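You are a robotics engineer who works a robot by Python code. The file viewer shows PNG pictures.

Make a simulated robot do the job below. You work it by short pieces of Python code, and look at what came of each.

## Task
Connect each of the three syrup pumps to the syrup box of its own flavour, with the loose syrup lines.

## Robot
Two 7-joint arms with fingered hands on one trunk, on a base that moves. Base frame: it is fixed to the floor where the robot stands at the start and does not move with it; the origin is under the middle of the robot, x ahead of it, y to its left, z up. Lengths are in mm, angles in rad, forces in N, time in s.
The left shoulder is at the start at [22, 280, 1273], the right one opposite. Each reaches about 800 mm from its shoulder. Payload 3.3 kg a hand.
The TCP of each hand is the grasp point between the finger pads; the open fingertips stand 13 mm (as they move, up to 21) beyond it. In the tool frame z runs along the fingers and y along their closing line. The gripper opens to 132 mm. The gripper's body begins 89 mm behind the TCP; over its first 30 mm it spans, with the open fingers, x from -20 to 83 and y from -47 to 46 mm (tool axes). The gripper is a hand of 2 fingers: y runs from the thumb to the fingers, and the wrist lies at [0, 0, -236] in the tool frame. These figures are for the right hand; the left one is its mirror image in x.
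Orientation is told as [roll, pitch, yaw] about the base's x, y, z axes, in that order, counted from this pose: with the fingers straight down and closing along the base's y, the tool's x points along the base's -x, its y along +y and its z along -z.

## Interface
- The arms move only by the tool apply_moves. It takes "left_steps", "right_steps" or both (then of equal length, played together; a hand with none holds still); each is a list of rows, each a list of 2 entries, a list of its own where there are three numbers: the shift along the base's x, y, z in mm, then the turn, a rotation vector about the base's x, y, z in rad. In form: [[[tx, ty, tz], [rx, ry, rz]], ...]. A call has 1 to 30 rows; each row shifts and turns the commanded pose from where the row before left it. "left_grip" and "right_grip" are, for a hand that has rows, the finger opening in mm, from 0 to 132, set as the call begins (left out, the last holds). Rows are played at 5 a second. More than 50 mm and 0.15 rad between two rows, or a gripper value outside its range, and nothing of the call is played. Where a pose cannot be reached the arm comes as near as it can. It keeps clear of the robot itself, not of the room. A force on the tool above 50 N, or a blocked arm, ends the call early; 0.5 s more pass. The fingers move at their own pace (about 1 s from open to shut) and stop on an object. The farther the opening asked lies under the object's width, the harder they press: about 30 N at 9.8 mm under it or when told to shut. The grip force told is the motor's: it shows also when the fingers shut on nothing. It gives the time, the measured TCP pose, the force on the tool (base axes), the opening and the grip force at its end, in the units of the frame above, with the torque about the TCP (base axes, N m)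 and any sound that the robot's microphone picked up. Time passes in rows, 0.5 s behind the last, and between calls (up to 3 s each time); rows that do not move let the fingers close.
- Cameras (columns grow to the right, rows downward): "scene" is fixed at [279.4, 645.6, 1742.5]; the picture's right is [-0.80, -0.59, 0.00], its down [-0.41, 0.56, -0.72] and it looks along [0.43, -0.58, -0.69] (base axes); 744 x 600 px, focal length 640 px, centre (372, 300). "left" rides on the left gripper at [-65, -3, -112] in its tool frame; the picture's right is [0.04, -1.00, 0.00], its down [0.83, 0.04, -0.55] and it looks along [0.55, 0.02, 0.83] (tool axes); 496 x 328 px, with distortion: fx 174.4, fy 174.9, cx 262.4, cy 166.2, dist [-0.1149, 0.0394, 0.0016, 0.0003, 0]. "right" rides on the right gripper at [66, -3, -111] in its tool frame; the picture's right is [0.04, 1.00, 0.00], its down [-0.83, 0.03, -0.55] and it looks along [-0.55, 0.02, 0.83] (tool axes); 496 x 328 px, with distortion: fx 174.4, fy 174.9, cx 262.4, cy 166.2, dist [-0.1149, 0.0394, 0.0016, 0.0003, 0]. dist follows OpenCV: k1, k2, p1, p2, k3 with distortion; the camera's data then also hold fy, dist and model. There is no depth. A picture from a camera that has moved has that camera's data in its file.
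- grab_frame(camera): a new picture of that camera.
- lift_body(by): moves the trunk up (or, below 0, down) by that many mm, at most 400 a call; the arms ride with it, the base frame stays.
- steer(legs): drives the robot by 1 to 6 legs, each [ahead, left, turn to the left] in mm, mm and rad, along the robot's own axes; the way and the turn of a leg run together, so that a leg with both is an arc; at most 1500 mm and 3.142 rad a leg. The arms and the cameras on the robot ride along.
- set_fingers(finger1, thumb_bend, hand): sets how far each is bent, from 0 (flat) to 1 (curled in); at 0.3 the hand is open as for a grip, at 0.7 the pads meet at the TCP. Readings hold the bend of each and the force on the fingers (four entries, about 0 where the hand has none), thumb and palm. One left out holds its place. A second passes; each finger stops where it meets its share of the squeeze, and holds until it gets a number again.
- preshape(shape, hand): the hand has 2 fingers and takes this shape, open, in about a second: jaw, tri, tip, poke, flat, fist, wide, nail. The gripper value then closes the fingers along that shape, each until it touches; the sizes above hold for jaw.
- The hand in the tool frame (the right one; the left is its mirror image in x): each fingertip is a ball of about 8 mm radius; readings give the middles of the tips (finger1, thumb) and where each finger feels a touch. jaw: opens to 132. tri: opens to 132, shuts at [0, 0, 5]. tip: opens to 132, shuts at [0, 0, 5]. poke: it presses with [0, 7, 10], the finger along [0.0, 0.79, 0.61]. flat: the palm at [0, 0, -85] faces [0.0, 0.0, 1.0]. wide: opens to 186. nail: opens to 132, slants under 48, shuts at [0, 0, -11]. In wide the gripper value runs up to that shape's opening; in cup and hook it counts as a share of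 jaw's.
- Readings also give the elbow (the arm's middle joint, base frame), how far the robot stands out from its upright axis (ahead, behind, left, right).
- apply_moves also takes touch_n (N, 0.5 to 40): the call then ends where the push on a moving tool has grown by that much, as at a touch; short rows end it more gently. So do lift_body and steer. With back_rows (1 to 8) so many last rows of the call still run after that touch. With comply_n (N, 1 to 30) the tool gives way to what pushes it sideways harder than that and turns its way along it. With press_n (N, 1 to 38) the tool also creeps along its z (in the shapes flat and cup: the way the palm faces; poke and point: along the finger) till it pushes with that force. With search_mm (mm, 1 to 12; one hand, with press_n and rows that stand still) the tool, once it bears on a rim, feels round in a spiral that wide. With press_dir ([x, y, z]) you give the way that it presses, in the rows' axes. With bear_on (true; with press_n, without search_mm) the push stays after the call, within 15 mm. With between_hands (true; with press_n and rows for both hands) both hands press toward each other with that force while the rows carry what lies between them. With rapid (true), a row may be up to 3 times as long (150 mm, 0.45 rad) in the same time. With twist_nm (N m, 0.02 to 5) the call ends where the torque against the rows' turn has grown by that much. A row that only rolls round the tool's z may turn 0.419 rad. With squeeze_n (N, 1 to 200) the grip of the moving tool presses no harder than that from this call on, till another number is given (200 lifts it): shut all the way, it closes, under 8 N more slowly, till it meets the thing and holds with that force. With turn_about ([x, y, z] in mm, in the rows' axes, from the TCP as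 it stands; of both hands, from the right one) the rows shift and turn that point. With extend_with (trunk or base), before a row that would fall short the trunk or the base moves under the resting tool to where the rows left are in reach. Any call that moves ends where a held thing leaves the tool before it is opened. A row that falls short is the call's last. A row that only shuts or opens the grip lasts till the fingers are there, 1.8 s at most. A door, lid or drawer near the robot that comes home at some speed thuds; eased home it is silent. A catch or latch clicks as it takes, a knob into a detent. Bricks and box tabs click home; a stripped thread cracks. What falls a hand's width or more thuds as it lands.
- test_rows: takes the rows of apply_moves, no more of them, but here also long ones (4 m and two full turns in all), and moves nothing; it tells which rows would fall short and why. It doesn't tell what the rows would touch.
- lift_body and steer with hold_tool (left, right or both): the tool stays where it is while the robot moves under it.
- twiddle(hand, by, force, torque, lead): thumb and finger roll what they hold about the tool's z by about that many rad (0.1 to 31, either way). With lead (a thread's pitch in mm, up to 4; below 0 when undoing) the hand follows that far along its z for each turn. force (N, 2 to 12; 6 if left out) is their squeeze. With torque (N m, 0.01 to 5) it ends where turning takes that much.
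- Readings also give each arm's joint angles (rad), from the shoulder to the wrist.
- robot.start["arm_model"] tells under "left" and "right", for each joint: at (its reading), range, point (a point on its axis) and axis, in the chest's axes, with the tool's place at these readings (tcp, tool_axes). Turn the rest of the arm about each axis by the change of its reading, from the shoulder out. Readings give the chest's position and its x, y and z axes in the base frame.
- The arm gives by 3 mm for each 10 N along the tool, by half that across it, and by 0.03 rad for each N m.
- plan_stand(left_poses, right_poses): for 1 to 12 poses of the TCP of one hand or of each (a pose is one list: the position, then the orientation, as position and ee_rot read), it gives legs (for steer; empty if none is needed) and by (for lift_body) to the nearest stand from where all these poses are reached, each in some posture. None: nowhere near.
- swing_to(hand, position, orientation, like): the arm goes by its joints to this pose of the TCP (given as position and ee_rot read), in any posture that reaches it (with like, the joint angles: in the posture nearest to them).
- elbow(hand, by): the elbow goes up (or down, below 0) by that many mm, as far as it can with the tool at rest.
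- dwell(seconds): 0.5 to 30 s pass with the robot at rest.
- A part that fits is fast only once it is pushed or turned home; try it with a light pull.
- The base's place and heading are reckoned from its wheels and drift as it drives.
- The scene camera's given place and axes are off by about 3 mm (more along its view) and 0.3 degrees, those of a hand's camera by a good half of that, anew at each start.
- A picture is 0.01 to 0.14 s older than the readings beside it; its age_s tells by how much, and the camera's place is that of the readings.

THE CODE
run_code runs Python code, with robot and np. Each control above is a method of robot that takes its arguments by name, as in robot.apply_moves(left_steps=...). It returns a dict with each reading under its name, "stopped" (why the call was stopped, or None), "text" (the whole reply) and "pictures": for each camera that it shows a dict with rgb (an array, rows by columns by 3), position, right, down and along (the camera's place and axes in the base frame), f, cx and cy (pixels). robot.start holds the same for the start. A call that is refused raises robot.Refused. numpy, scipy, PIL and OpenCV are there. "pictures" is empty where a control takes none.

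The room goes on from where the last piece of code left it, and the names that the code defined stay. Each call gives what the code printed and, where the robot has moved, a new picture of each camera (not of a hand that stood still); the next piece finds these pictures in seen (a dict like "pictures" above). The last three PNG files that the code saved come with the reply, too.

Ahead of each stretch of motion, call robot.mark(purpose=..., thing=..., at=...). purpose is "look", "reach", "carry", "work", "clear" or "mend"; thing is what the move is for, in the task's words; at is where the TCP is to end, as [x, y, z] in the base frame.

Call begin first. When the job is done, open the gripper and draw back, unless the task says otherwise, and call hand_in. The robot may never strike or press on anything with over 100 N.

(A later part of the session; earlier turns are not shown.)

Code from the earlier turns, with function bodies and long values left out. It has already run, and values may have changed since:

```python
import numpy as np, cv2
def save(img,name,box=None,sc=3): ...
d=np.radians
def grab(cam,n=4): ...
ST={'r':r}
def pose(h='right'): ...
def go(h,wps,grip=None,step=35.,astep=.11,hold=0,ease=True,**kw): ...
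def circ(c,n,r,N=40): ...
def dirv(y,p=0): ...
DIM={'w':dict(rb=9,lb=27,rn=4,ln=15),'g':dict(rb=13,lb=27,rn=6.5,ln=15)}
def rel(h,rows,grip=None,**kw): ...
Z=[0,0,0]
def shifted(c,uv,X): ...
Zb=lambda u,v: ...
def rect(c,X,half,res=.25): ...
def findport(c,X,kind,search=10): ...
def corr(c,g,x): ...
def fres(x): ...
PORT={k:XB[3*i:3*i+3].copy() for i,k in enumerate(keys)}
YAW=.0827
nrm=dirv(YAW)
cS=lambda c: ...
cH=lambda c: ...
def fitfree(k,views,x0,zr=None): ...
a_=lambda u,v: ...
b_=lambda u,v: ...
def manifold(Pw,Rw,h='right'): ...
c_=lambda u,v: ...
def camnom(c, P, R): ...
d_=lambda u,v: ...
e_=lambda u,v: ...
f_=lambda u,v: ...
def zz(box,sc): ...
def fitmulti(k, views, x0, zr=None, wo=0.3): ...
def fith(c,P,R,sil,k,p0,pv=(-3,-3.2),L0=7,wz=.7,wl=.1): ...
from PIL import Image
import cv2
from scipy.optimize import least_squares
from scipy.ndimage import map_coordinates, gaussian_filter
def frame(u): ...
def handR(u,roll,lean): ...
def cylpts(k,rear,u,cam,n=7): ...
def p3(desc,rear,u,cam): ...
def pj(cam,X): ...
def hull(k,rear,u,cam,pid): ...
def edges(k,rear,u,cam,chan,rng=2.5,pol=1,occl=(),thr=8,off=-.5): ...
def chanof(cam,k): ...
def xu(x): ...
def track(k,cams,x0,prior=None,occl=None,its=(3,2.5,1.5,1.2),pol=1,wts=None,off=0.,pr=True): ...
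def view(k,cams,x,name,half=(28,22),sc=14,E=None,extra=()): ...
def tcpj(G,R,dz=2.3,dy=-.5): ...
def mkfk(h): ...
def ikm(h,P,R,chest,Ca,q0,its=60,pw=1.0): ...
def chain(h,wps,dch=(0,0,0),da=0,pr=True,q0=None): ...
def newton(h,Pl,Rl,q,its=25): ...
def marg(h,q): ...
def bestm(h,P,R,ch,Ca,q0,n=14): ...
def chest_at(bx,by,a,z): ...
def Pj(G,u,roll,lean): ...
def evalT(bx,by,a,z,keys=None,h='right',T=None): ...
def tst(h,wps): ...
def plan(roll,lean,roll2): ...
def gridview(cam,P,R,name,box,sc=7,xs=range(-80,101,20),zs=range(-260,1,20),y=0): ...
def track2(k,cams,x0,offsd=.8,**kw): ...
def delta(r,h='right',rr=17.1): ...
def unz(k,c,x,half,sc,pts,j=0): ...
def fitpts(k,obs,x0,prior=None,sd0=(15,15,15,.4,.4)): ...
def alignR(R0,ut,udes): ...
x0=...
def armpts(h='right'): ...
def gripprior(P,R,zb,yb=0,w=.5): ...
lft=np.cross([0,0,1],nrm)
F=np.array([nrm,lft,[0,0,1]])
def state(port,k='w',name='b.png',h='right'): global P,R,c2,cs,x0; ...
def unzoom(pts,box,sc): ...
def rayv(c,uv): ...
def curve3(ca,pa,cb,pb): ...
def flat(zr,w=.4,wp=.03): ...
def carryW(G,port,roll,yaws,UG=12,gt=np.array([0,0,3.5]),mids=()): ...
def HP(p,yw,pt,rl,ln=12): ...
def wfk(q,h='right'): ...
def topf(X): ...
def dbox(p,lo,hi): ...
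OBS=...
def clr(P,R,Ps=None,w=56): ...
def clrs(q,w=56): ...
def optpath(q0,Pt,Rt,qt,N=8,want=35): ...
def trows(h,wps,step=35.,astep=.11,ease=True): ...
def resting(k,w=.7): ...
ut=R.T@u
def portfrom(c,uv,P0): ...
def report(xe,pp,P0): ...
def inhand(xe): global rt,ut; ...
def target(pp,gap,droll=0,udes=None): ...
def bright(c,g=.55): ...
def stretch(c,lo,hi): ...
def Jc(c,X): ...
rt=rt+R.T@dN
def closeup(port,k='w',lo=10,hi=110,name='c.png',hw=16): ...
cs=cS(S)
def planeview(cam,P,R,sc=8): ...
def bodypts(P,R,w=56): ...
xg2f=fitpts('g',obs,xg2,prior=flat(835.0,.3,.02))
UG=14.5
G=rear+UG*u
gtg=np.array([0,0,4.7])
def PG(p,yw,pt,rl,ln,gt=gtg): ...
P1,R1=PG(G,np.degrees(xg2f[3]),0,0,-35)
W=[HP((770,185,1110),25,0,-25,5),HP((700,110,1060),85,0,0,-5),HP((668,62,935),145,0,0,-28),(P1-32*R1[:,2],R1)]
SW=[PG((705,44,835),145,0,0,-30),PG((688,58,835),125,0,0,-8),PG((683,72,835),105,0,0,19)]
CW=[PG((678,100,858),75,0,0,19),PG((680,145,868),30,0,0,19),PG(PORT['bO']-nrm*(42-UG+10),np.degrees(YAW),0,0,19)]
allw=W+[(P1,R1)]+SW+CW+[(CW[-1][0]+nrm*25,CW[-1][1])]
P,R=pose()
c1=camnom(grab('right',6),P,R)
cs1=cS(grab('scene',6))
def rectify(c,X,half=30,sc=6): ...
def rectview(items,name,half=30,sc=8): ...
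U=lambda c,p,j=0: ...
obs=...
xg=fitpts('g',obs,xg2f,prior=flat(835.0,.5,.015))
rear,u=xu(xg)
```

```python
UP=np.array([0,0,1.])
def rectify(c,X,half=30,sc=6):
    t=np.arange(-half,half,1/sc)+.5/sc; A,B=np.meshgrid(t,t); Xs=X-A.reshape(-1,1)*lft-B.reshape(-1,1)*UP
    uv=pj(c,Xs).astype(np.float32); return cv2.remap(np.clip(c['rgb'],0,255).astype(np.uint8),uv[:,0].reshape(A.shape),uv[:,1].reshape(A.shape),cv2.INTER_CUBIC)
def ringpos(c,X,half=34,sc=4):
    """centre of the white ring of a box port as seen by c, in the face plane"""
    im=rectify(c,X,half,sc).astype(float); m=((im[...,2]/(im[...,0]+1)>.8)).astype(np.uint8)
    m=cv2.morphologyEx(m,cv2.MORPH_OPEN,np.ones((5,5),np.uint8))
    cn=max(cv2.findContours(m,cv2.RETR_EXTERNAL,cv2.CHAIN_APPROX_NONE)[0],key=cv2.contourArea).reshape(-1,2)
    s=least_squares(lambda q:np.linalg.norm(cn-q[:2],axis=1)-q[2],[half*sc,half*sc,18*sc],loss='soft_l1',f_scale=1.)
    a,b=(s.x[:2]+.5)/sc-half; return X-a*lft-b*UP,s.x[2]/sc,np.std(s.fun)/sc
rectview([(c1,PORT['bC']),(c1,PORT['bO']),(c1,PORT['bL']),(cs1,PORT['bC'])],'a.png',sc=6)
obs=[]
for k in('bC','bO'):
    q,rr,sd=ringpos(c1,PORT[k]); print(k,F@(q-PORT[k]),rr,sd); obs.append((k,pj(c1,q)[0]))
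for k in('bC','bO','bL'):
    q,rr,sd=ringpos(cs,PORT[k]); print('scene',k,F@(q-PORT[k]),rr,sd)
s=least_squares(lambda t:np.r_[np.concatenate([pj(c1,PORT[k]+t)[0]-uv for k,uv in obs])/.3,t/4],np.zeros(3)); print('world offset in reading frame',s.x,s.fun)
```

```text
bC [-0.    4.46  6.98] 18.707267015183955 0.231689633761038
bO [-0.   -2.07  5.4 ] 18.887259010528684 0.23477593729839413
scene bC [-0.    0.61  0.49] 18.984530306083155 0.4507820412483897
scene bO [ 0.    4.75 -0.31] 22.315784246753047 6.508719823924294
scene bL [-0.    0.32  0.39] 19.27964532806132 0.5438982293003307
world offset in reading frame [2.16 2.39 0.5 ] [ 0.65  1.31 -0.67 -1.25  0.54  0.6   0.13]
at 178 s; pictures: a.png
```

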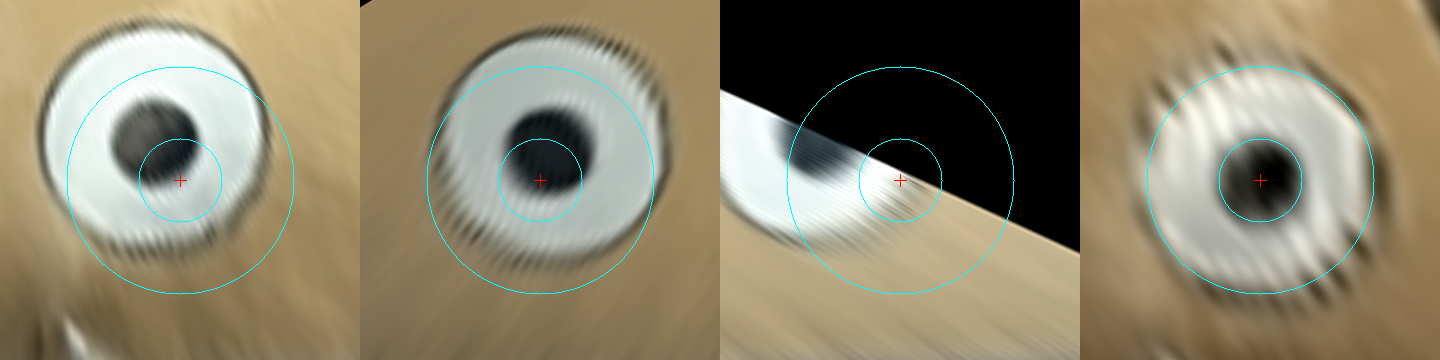

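```python
obs=[(c1,0,U(c1,[(205,140),(198,380),(484,150),(474,385),(300,84),(420,88),(225,410),(450,415)]),1),(c1,1,U(c1,[(260,470),(258,550),(410,470),(407,555),(300,575),(370,578)]),1),(c1,2,U(c1,[(290,45),(398,45)]),.7)]
xg=fitpts('g',obs,xg,prior=flat(835.4,.3,.01)); rear,u=xu(xg); G=rear+UG*u
P1,R1=PG(G,np.degrees(xg[3]),0,0,-35)
r=go('right',[(P1,R1)],step=12,touch_n=4)
if not r['stopped']:
    r=rel('right',[([0,0,0],[0,0,0])],grip=0,squeeze_n=6)
P,R=pose(); inhand(xg); print(delta(r,rr=20)); state(PORT['bC'],'g')
```

```text
rear [742.1  28.7 835.4] yaw,pitch [155.8  -0.5] sd [0.2 0.2 0.4 0.5 0.8] res px [ 0.2  0.3 -0.   0.5  0.5  0.2  0.7  0.7 -0.4 -0.4 -0.4 -0.3  0.  -0.1 -0.1  0.1 -0.   0. ]
t 179.4 stopped: None
  position [724.9, 35.8, 838.7];  ee_rot [-0.003, 0.612, 2.712];  contact_force [-0.1, -0.7, 1.1];  wrist_torque [0.0, -0.06, -0.01];  width 36.7;  gripper_force 0.0;  fingertips [[0.2, 25.4, 5.8], [0.8, -25.8, 5.1]];  finger forces [0.1, 0.0, 0.0, 0.1, 0.1, 0.1];  bend [0.59, 0.59];  joint angles [-0.773, 1.574, -0.726, 1.742, -0.291, -0.75, -1.173];
t 180.8 stopped: None
  position [724.7, 35.8, 839.0];  ee_rot [-0.005, 0.612, 2.712];  contact_force [0.4, 0.5, 0.2];  wrist_torque [-0.01, -0.01, -0.01];  width 20.0;  gripper_force 6.2;  fingertips [[-0.2, 19.1, 5.2], [0.1, -17.1, 4.9]];  touch [[-0.9, 13.5, 5.9], [0.2, -10.7, 5.2]];  finger forces [5.1, 0.0, 0.1, 0.0, 5.3, 0.0];  bend [0.63, 0.65];  joint angles [-0.773, 1.574, -0.728, 1.744, -0.291, -0.752, -1.173];
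(array([2.5, 0.9]), array([-2.5,  0.3]))
nose rel [-47.6  43.2 -30.9] force [0.4 0.5 0.2] delta (array([2.2, 0.8]), array([-2.2,  0.3]))
at 181 s; pictures: scene, right, b.png
```

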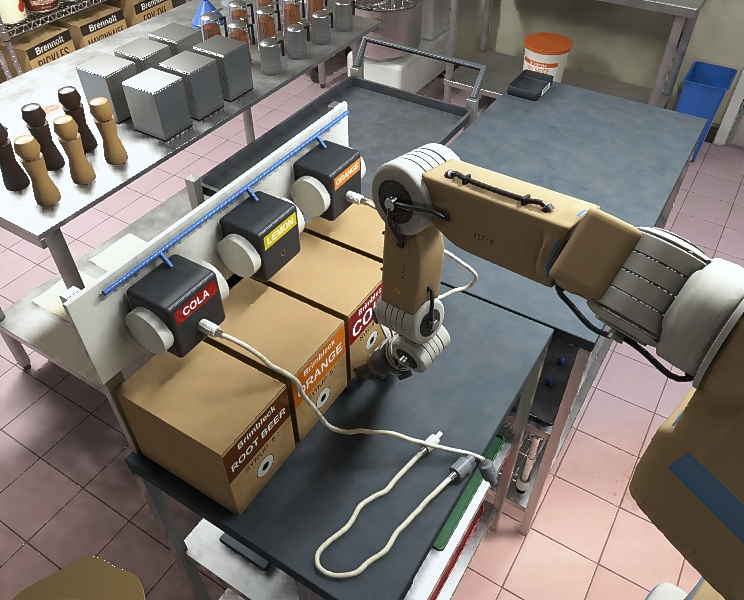

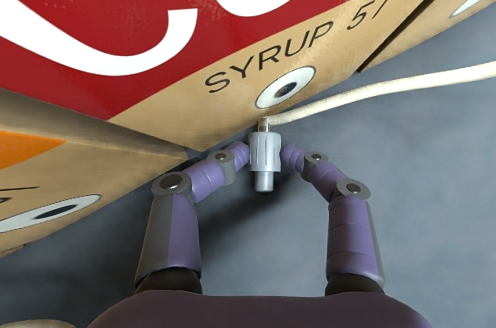

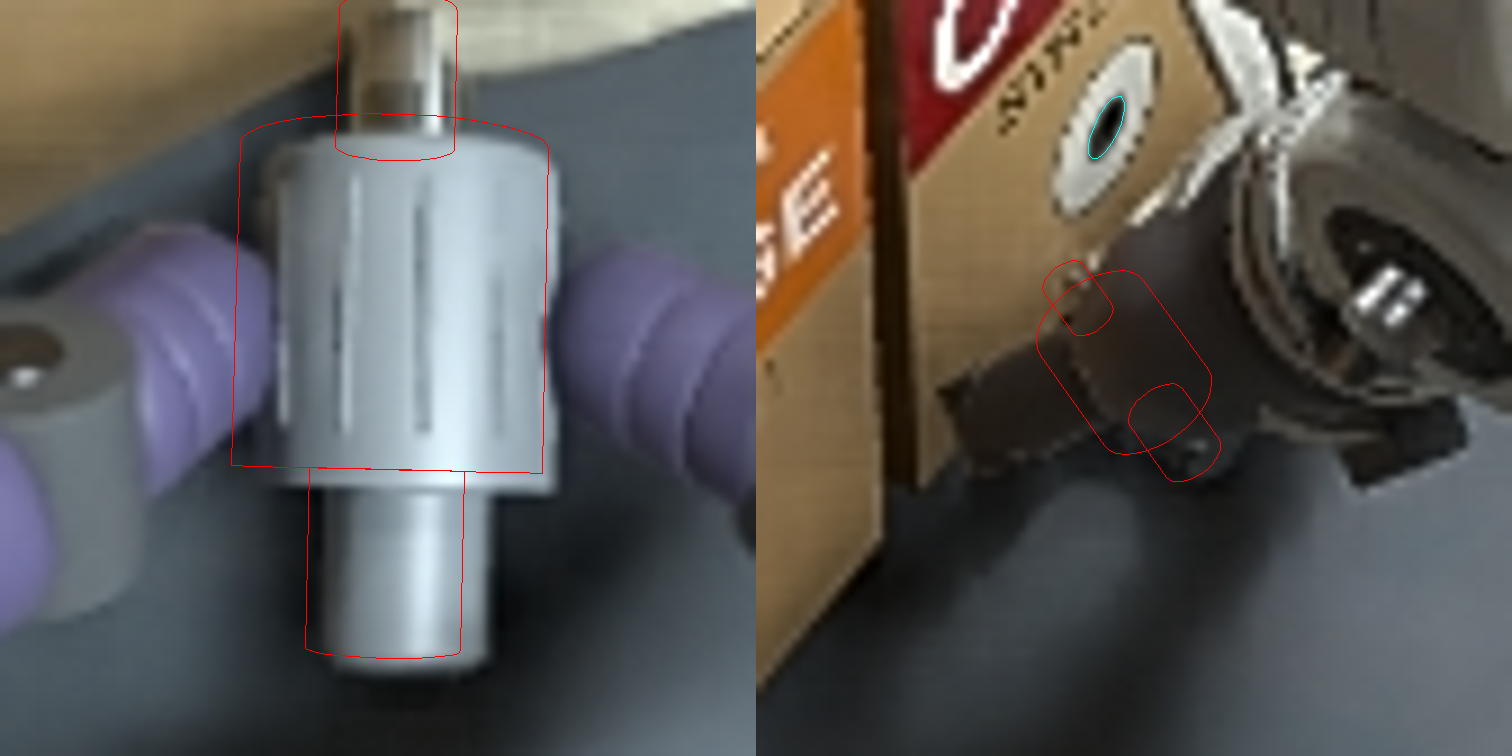

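```python
SW=[PG((705,44,835),146,0,0,-31),PG((680,56,834.7),126,0,0,-8),PG((670,68,834.5),105,0,0,19)]
print([clr(p,R_,None,22) for p,R_ in SW]); t=trows('right',SW,14,.09); print(t)
if 'every row' in t:
    robot.mark(purpose='carry',thing='grey plug of the orange line',at=SW[-1][0].tolist())
    r=go('right',SW,step=14,astep=.09)
    P,R=pose(); xs=np.r_[P+R@gtg-13*dirv(d(105)),d(105),0]; inhand(xs); state(PORT['bO'],'g')
```

```text
[(5, 0), (4, 0), (4, 0)]
every row is in reach
t 184.5 stopped: None
  position [670.0, 64.3, 838.9];  ee_rot [-0.001, -0.328, 1.838];  contact_force [-0.3, -0.2, 2.0];  wrist_torque [-0.01, 0.01, 0.02];  width 17.2;  gripper_force 2.9;  fingertips [[0.1, 15.7, 4.5], [-0.6, -13.7, 4.9]];  touch [[-0.7, 12.9, 5.3], [-0.4, -11.0, 4.0]];  finger forces [4.2, 0.0, 0.0, 0.0, 4.5, 0.1];  bend [0.66, 0.66];  joint angles [-0.798, 1.52, -1.244, 1.279, 0.819, 0.311, -0.229];
nose rel [-85.2 -61.4 -31.5] force [-0.3 -0.2  2. ] delta (array([ 4.7, -5.6]), array([-4.7,  1.2]))
at 184 s; pictures: scene, right, b.png
```

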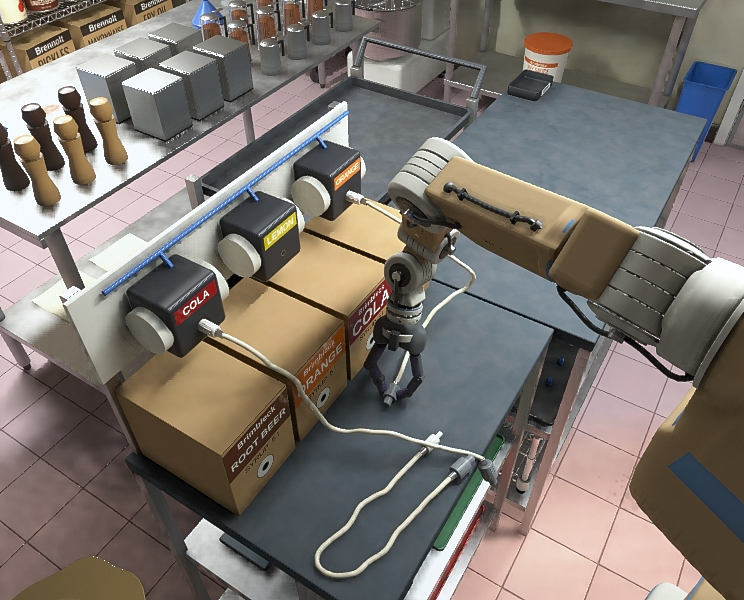

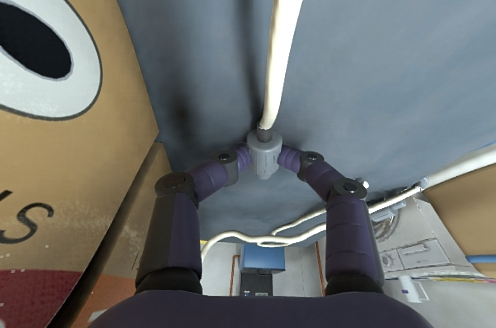

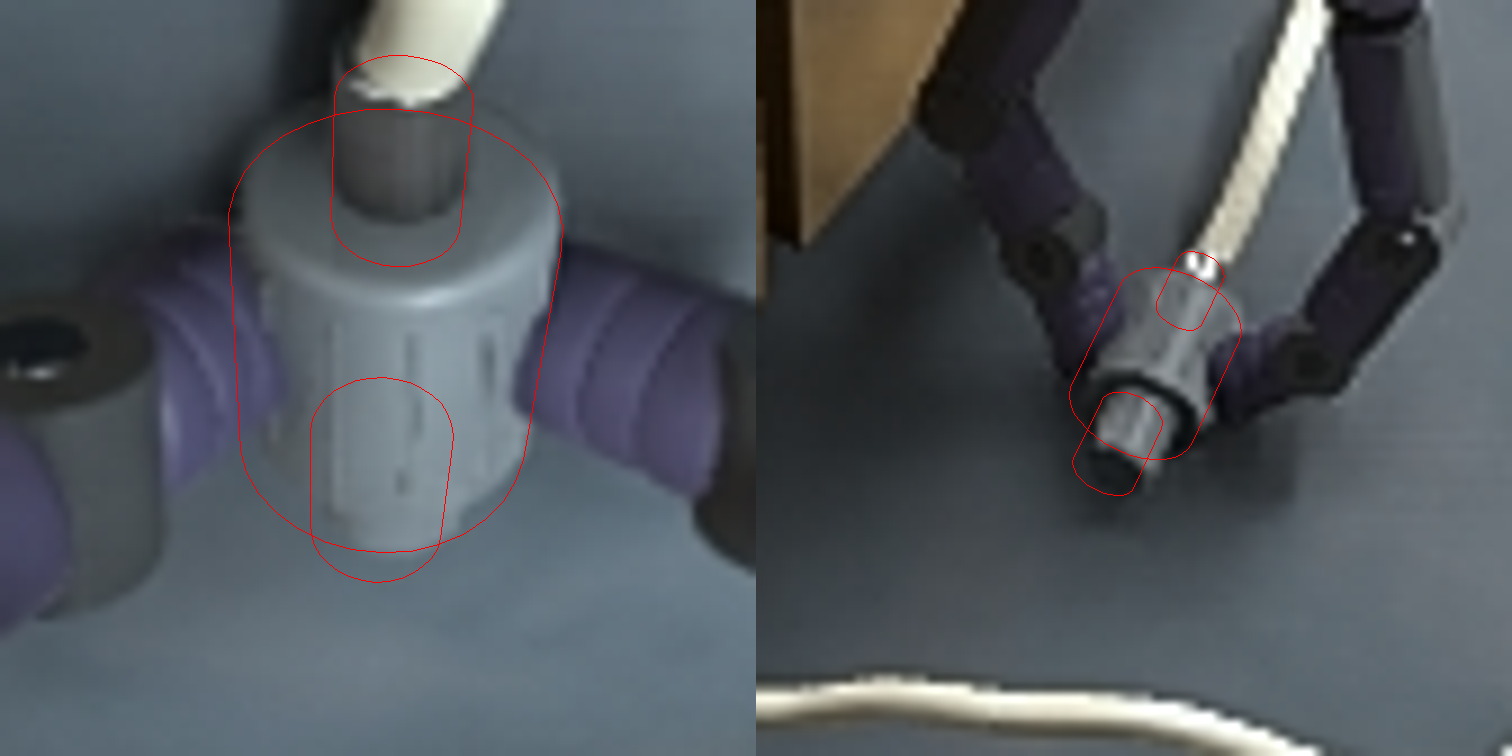

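```python
c2=camnom(grab('right',8),P,R); cs=cS(grab('scene',8))
U=lambda c,p,j=0:unz('g',c,x0,(42,42),9,p,j)
obs=[(c2,0,U(c2,[(243,185),(558,190),(262,460),(520,465),(300,505),(480,505)]),1),(c2,1,U(c2,[(400,556),(345,535),(455,530)]),1),(c2,2,U(c2,[(400,220),(335,150),(470,150)]),1),
(cs,1,U(cs,[(1110,495),(1083,470),(1148,480)],1),.7),(cs,0,U(cs,[(1090,385),(1195,440),(1235,320),(1140,275)],1),.7)]
xe=fitpts('g',obs,x0,sd0=(8,8,8,.2,.2)); rear,u=xu(xe); print(R.T@(rear-P),R.T@u)
ft=np.array(ST['r']['right_fingertips'])
view('g',[bright(c2,.7),bright(cs,.7)],xe,'b.png',half=(32,32),sc=12,extra=[circ(P+R@f,R[:,2],8) for f in ft]+[circ(P+R@f,R[:,0],8) for f in ft])
print(ST['r']['text'])
```

```text
rear [673.   52.  831.1] yaw,pitch [106.9   2.4] sd [0.2 0.5 0.5 0.5 1. ] res px [ 0.9  0.8 -0.7  0.1 -1.3 -0.4  0.5  0.6 -0.1  0.3 -0.1 -0.4  0.   0.   0.1  0.6  0.5  0.4 -0.1]
[14.47  0.32  3.26] [-0.96  0.03  0.28]
time: 184.5
left_position: [-127.8, 520.1, 1315.4]
left_ee_rot: [0.0, 0.003, 1.422]
left_contact_force: [0.5, 0.6, -0.8]
left_wrist_torque: [-0.01, -0.02, -0.02]
left_width: 131.9
left_gripper_force: 0.1
left_shape: jaw
left_bend: [0.3, 0.3]
left_finger forces: [0.0, 0.0, 0.0, 0.0, 0.0, 0.0]
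left_fingertips: [[0.2, 74.4, 4.5], [-0.1, -75.1, 5.4]]
left_joint angles: [2.7, 0.335, -2.157, 1.653, -1.452, 1.018, -2.093]
left_elbow: [-278.8, 357.9, 1577.6]
right_position: [670.0, 64.3, 838.9]
right_ee_rot: [-0.001, -0.328, 1.838]
right_contact_force: [-0.3, -0.2, 2.0]
right_wrist_torque: [-0.01, 0.01, 0.02]
right_width: 17.2
right_gripper_force: 2.9
right_shape: jaw
right_bend: [0.66, 0.66]
right_finger forces: [4.2, 0.0, 0.0, 0.0, 4.5, 0.1]
right_fingertips: [[0.1, 15.7, 4.5], [-0.6, -13.7, 4.9]]
right_touch: [[-0.7, 12.9, 5.3], [-0.4, -11.0, 4.0]]
right_joint angles: [-0.798, 1.52, -1.244, 1.279, 0.819, 0.311, -0.229]
right_elbow: [611.2, 65.2, 1294.2]
right joints allow a turn about the tool's z of: [3.142, -2.793]
trunk travel left (down, up): [-612.0, 149.0]
robot x, y, heading: [47.4, 147.2, 1.424]
stands out: [430.0, 295.0, 422.0, 704.0]
chest position: [50.6, 153.2, 1328.2]
chest axes: [[0.1473, 0.9891, -0.0054], [-0.9891, 0.1473, 0.0018], [0.0026, 0.0051, 1.0]]
at 184 s; pictures: b.png
```

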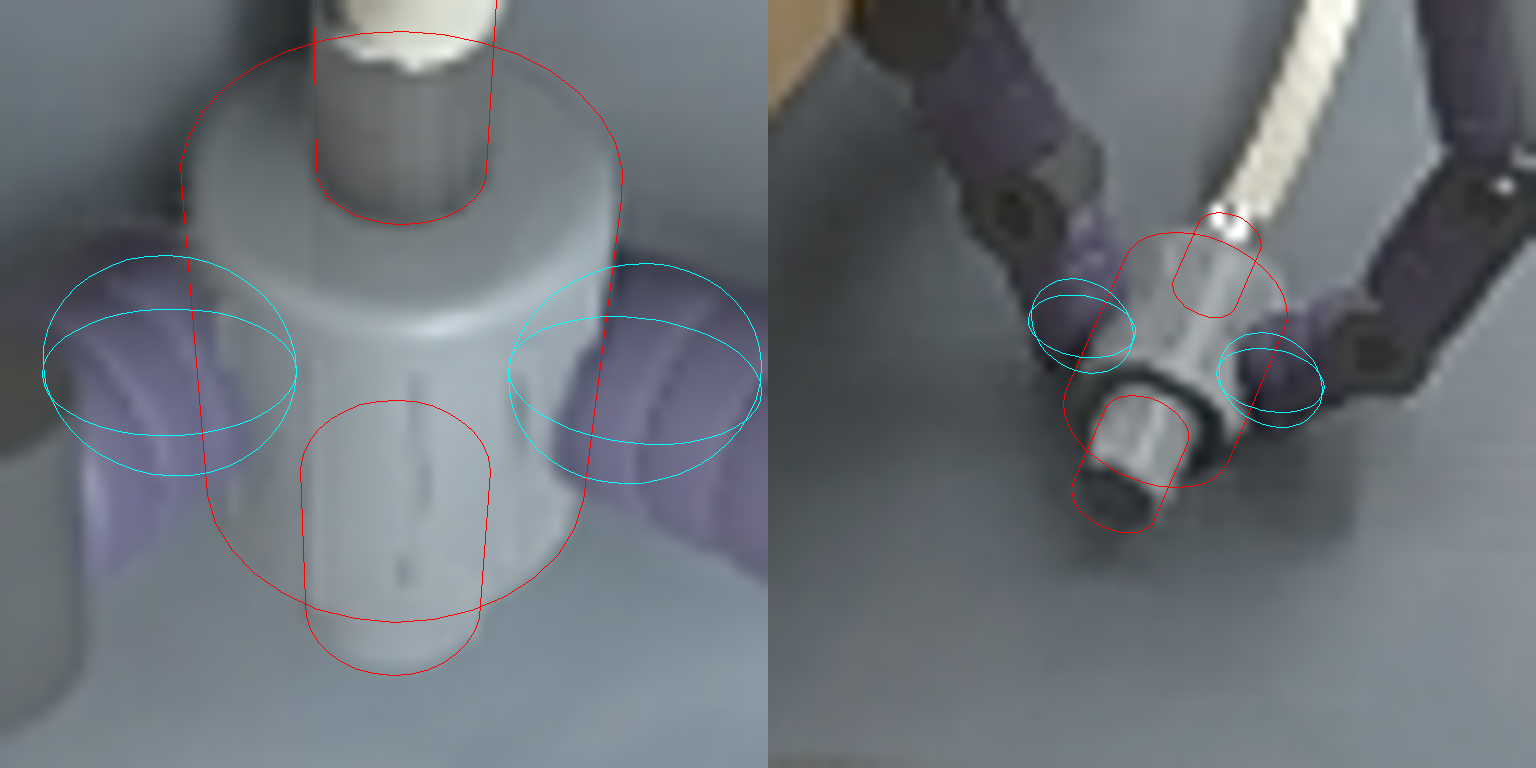

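```python
inhand(xe)
r=rel('right',[([0,0,0],[0,0,0])]*2,grip=0,squeeze_n=24); state(PORT['bO'],'g')
```

```text
t 185.9 stopped: None
  position [671.1, 66.4, 837.8];  ee_rot [-0.001, -0.328, 1.838];  contact_force [-0.7, -2.2, 3.2];  wrist_torque [0.02, 0.05, 0.02];  width 17.1;  gripper_force 17.6;  fingertips [[0.2, 15.3, 4.2], [0.1, -12.8, 3.4]];  touch [[-0.1, 13.9, 3.8], [-0.1, -11.3, 4.4]];  finger forces [10.7, 0.1, 0.0, 0.0, 10.4, 0.0];  bend [0.66, 0.66];  joint angles [-0.794, 1.518, -1.241, 1.276, 0.812, 0.312, -0.229];
nose rel [-85.4 -60.9 -34.2] force [-0.9 -2.1  3.2] delta (array([-4.7,  9.7]), array([-3.6, -1.9]))
at 186 s; pictures: scene, b.png
```

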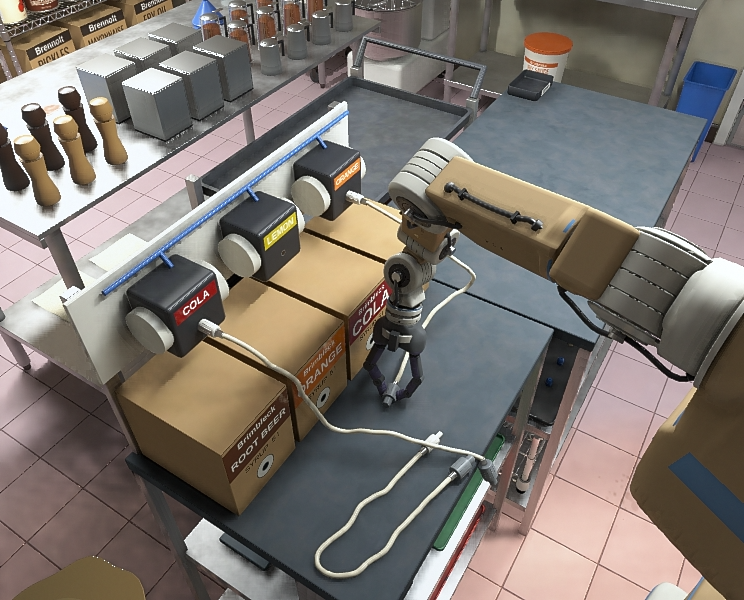

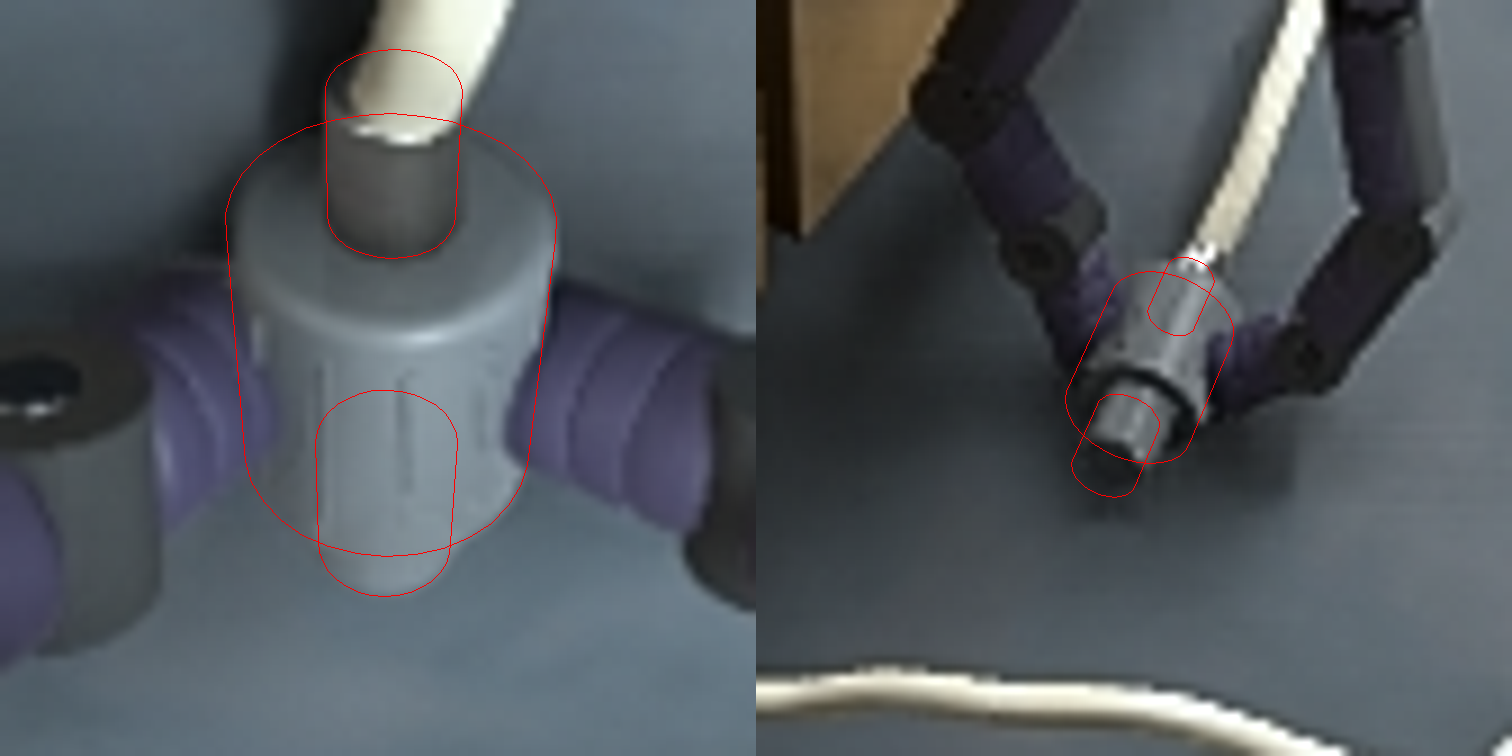

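```python
DIM['g'].update(rb=12.6,rn=6.7)
save(bright(c2,.8)['rgb'].astype(np.uint8),'a.png',(150,160,496,300),4)
save(cs['rgb'],'b.png',(200,310,500,490),5)
save(c1['rgb'],'c.png',(0,200,250,328),4)
```

```text
at 186 s; pictures: a.png, b.png, c.png
```

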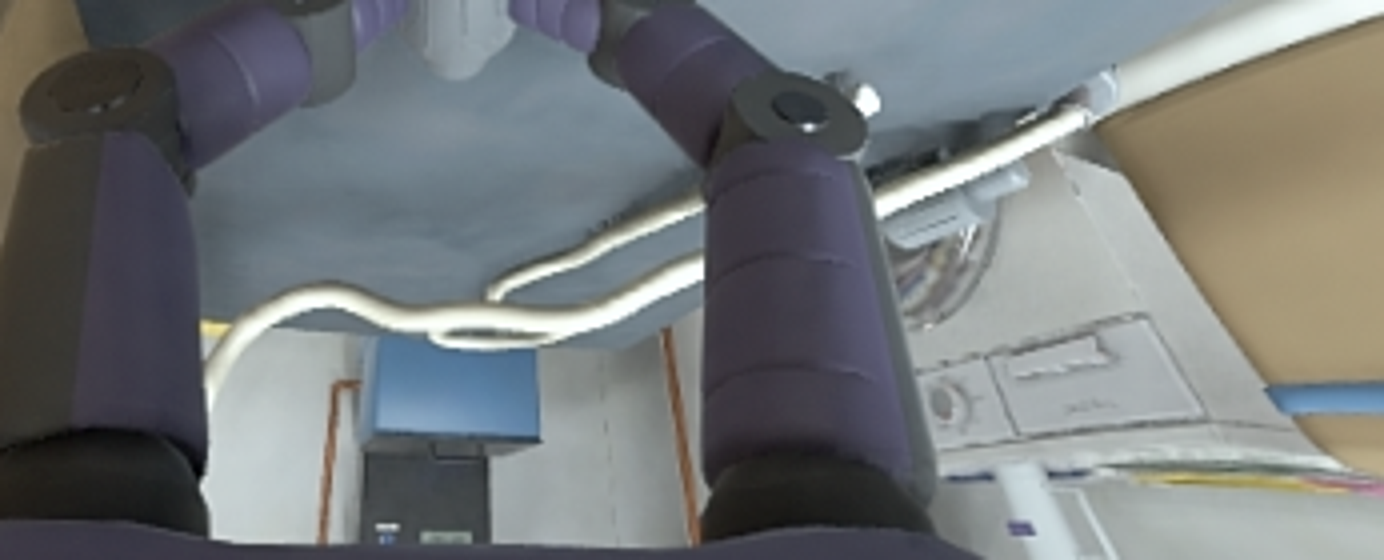

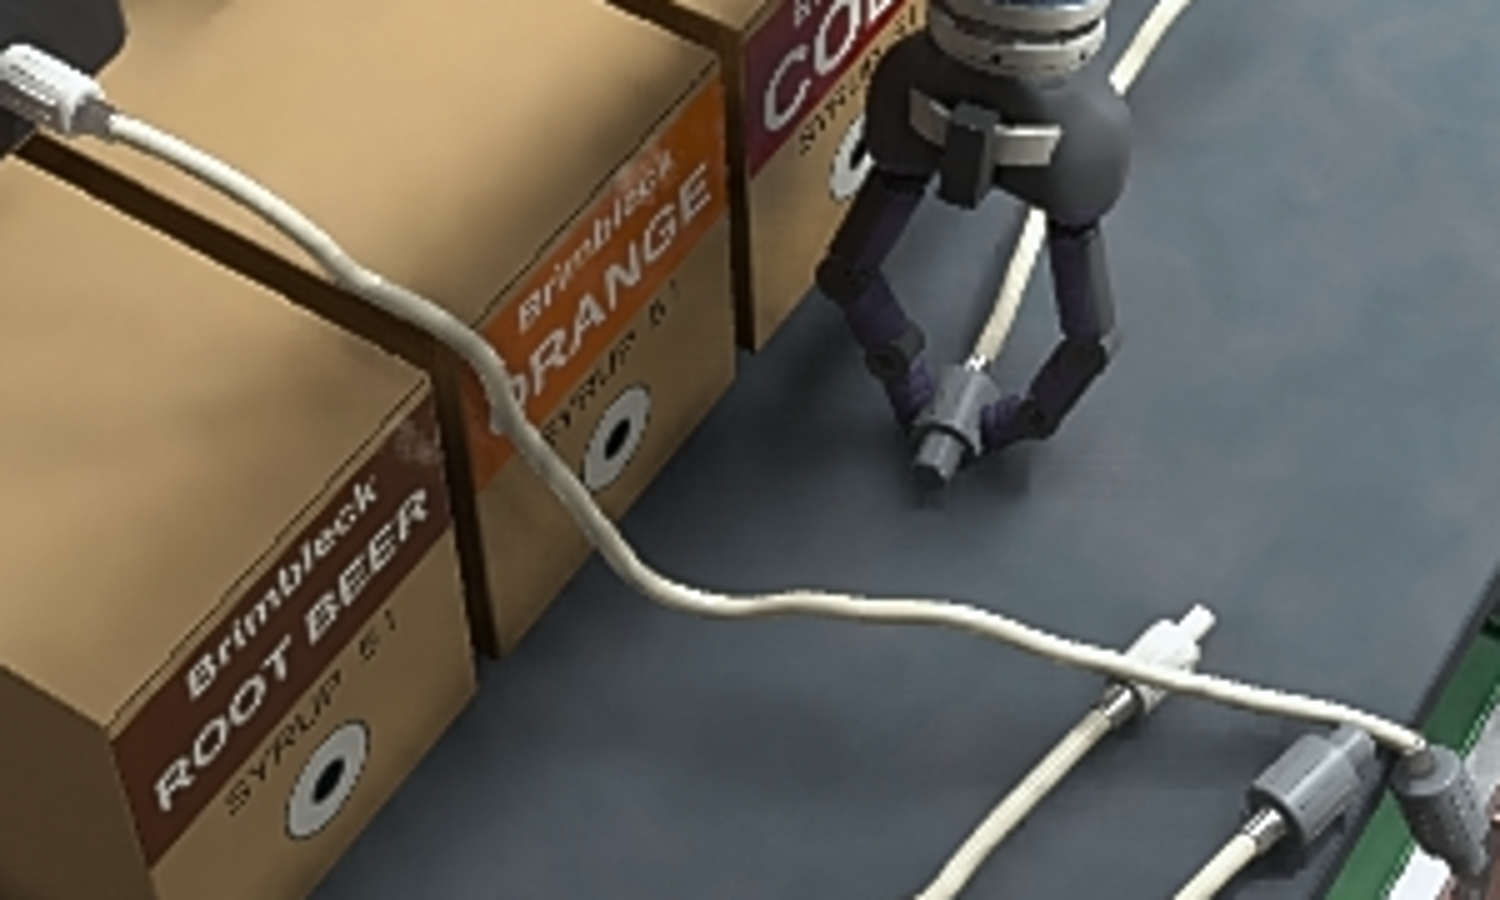

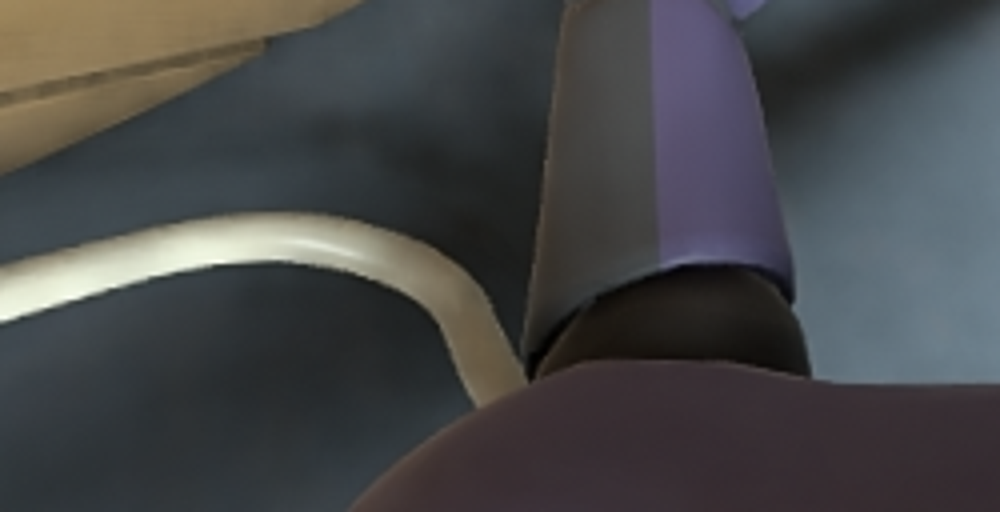

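```python
sp=unzoom([(1410,742),(1300,710),(1130,665),(950,615),(800,602),(720,605),(650,580),(590,515),(520,430),(480,355),(420,308),(350,275),(250,190),(120,125)],(200,310),5)
hp=unzoom([(1085,118),(980,160),(880,205),(700,268),(620,303),(560,325),(480,318),(400,318),(330,295),(280,308),(235,345),(210,395)],(150,160),4)
print(curve3(cs,sp[:9],c2,hp))
print(curve3(cs,sp[4:9],c1,unzoom([(505,400),(465,305),(400,258),(280,238),(150,252),(0,295)],(0,200),4)))
cl=grab('left',8); save(cl['rgb'],'l.png',(396,60,496,200),8)
```

```text
[[475.  78. 825.   0.]
 [508.  96. 836.   0.]
 [557. 125. 852.   0.]
 [609. 154. 869.   0.]
 [652. 178. 867.   0.]
 [675. 191. 860.   0.]
 [694. 202. 871.   0.]
 [715. 206. 894.  15.]
 [745. 203. 911.  50.]]
[[651. 179. 869.   0.]
 [674. 191. 861.   0.]
 [694. 202. 871.   0.]
 [713. 208. 896.  11.]
 [743. 206. 916.  44.]]
at 186 s; pictures: l.png
```

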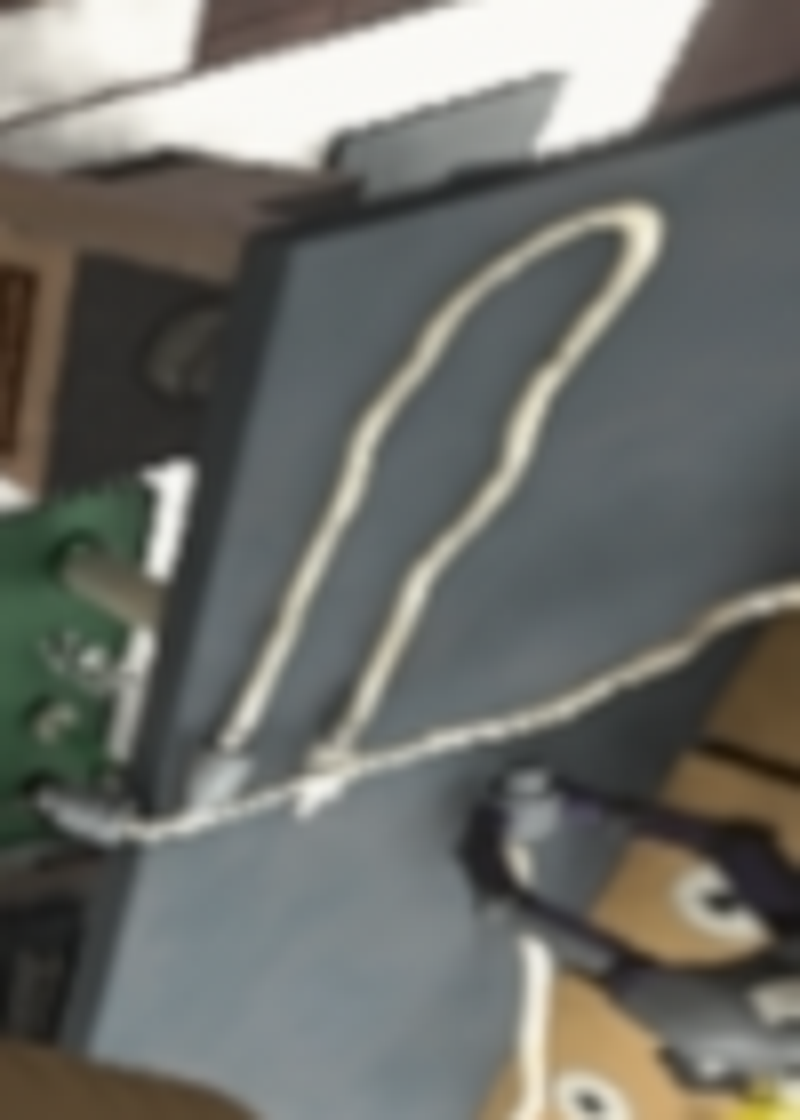

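```python
U=lambda c,p,j=0:unz('g',c,x0,(42,42),9,p,j)
obs=[(c2,0,U(c2,[(232,220),(552,220),(255,480),(515,480),(300,535),(470,535)]),1),(c2,1,U(c2,[(385,593),(330,565),(440,560)]),1),(c2,2,U(c2,[(392,258),(325,190),(458,190)]),1)]
xe=fitpts('g',obs,x0,prior=lambda x:gripprior(P,R,4.0,.8,.7)(x)+[x[4]/.03],sd0=(8,8,8,.2,.2)); inhand(xe); print(rt,ut)
gt=rt-ut*rt[0]/ut[0]; UG=float(np.linalg.norm(gt-rt)); print(UG)
def PH(p,yw,pt=0,rl=0,ln=19):
    uu=dirv(d(yw),d(pt)); Rn=alignR(handR(uu,d(rl),d(ln)),ut,uu); return np.array(p,float)-Rn@gt,Rn
CW=[PH((671,80,852),92),PH((676,120,866),55),PH(PORT['bO']-nrm*(42-UG+12)+[0,0,.5],np.degrees(YAW))]
print([clr(p,R_,None,17) for p,R_ in CW+[(CW[-1][0]+27*nrm,CW[-1][1])]]); t=tst('right',CW+[(CW[-1][0]+nrm*32,CW[-1][1])]); print(t)
if 'every row' in t:
    robot.mark(purpose='carry',thing='grey plug of the orange line',at=CW[-1][0].tolist())
    r=go('right',CW,step=20,astep=.11); state(PORT['bO'],'g')
```

```text
rear [674.9  51.7 832.5] yaw,pitch [106.6   0.1] sd [0.4 1.2 1.2 0.5 0.8] res px [ 0.7  0.4  0.2  0.2 -0.5 -0.4 -0.1  0.6  0.4  0.2  0.   0.   0.  -0.1  0.1]
[16.07  0.18  0.15] [-0.95  0.02  0.32]
16.963765563715675
[(18, 5), (32, 5), (29, 0), (2, 0)]
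every row is in reach
t 189.9 stopped: None
  position [704.1, 159.9, 871.7];  ee_rot [-0.003, -0.328, 0.052];  contact_force [0.2, -1.1, 0.2];  wrist_torque [0.01, 0.0, 0.0];  width 15.5;  gripper_force 10.7;  fingertips [[0.2, 15.3, 4.2], [-0.1, -14.7, 4.1]];  touch [[0.6, 13.1, 4.6], [-0.2, -11.3, 4.8]];  finger forces [8.0, 0.1, 0.0, 0.1, 8.1, 0.0];  bend [0.66, 0.66];  joint angles [-0.562, 1.843, -0.885, 1.873, -0.094, -0.401, 1.55];
nose rel [-11.1   1.3   0.5] force [ 0.1 -1.1  0.2] delta (array([3.1, 3.5]), array([ 3.1, -0.5]))
at 190 s; pictures: scene, right, b.png
```

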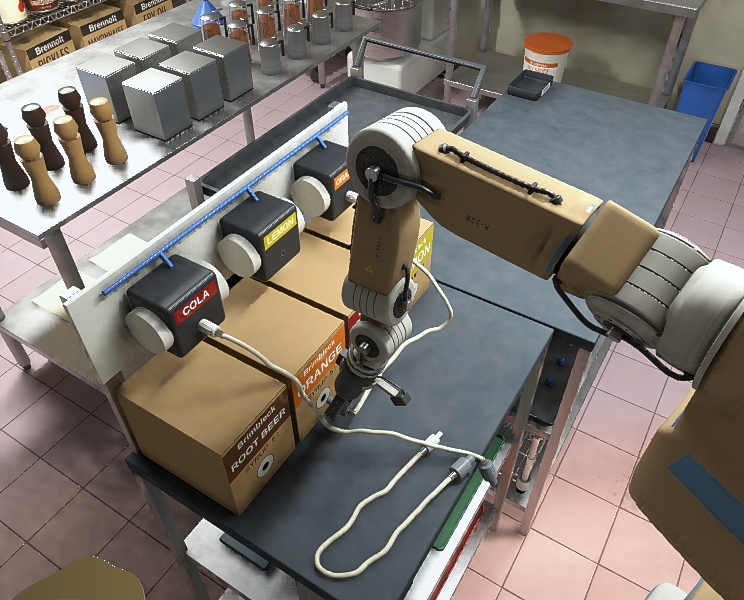

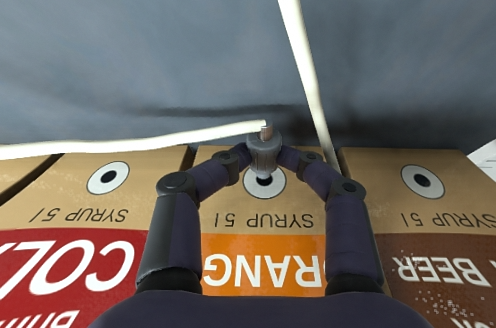

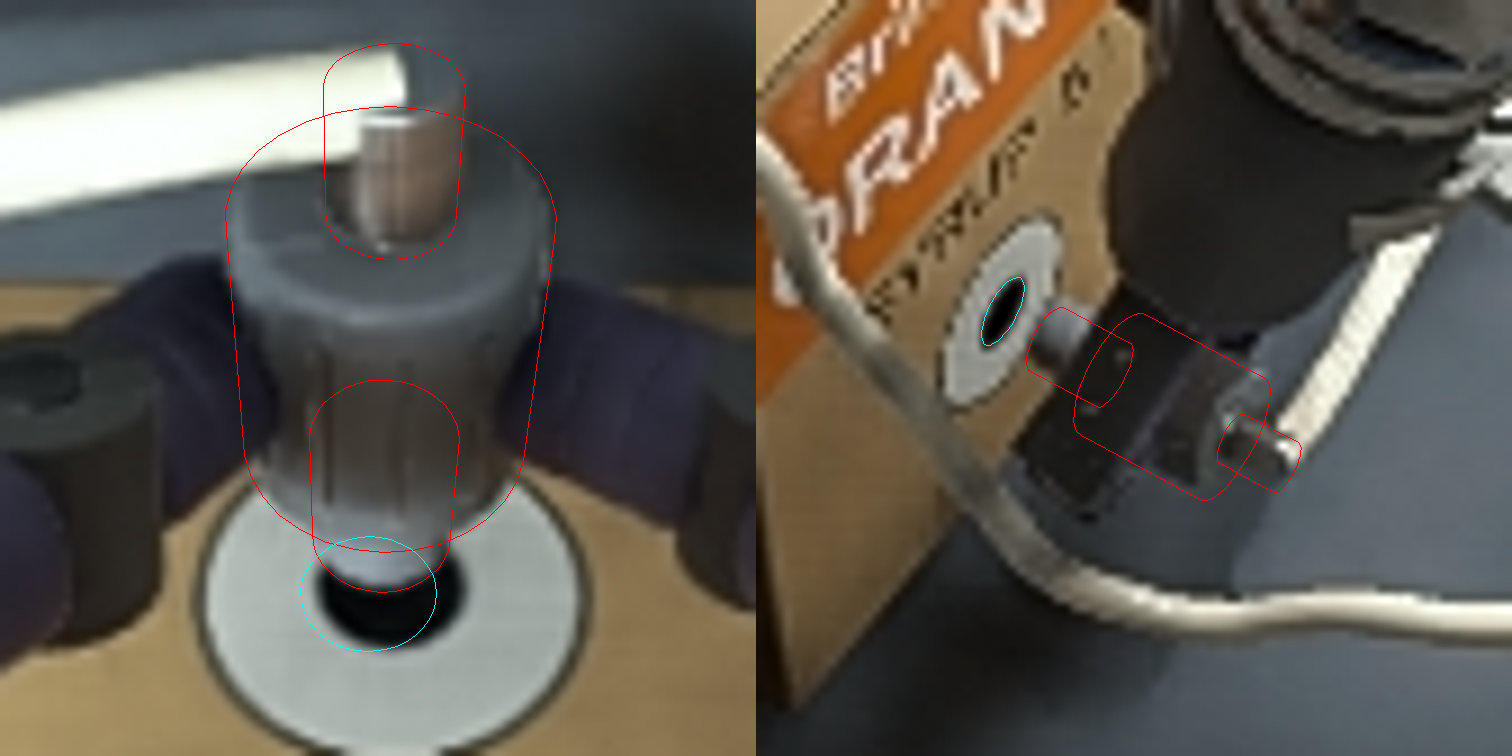

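```python
def ringpts(c,X,angs,sc=4,half=34):
    """outer edge points of the white ring along given directions (deg, 0=left,90=up) -> pixels"""
    im=rectify(c,X,half,sc).astype(float); w=gaussian_filter(im[...,2]/(im[...,0]+1),1.5); out=[]
    for a in angs:
        t=np.arange(12,27,.1); xy=np.array([half-t*np.cos(d(a)),half-t*np.sin(d(a))])*sc-.5
        lum=map_coordinates(gaussian_filter(im[...,2],1.),[xy[1],xy[0]],order=1); g=lum[:-6]-lum[6:]; i=np.argmax(g)
        out.append(pj(c,X+(t[i]+.3)*(np.cos(d(a))*lft+np.sin(d(a))*UP))[0])
    return np.array(out)
def worldoff(c,spec):
    obs=[(PORT[k],rayv(c,ringpts(c,PORT[k],angs))) for k,angs in spec]; o=np.array(c['position'])
    def res(t):
        r=[]
        for X,v in obs:
            X2=X+t[:3]+nrm*(-t[3]*((X-PORT[spec[0][0]])@lft)); q=o+v*((X2-o)@nrm)/(v@nrm)[:,None]; r+=list((np.linalg.norm(q-X2,axis=1)-t[4])/.3)
        return np.r_[r,t[:3]/2.5,t[3]/.004,(t[4]-18.8)/.15]
    s=least_squares(res,np.r_[0,0,0,0,18.8],loss='soft_l1'); print('off',np.round(F@s.x[:3],2),np.round(s.x[3:],3),'rms',np.round(np.std(s.fun[:-5])*.3,2)); return s.x[:3]
wo=worldoff(c2,[('bO',range(-20,201,10)),('bC',range(0,360,20)),('bR',range(0,360,20))]); pp=PORT['bO']+wo
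U=lambda c,p,j=0:unz('g',c,x0,(42,42),9,p,j)
obs=[(c2,0,U(c2,[(228,220),(552,215),(255,475),(515,475),(300,528),(470,528)]),1),(c2,1,U(c2,[(383,586),(330,558),(438,555)]),1),(c2,2,U(c2,[(392,247),(325,190),(460,170)]),1)]
xe=fitpts('g',obs,x0,prior=gripprior(P,R,4.6,.5,.7),sd0=(8,8,8,.2,.2)); report(xe,pp,PORT['bO'])
view('g',[bright(c2,.8),bright(cs,.8)],xe,'b.png',half=(42,42),sc=9,extra=[circ(pp,nrm,7.3),circ(pp,nrm,18.8)])
```

```text
off [-0.53  2.48 -0.05] [ 0.   18.99] rms 0.17
rear [687.6 159.2 866.6] yaw,pitch [ 4.1 -0.1] sd [1.1 0.1 1.  0.5 0.8] res px [ 0.3  0.6  0.1  0.2 -0.5 -0.4 -0.1  0.6  0.4  0.2  0.  -0.  -0.1 -0. ]
port off [-0.53  2.48 -0.05] nose rel [-11.88  -1.27   0.6 ] dir [-0.59 -0.06] u_tool [-0.95  0.02  0.32] rear tool [17.28  0.14 -0.49]
at 190 s; pictures: b.png
```

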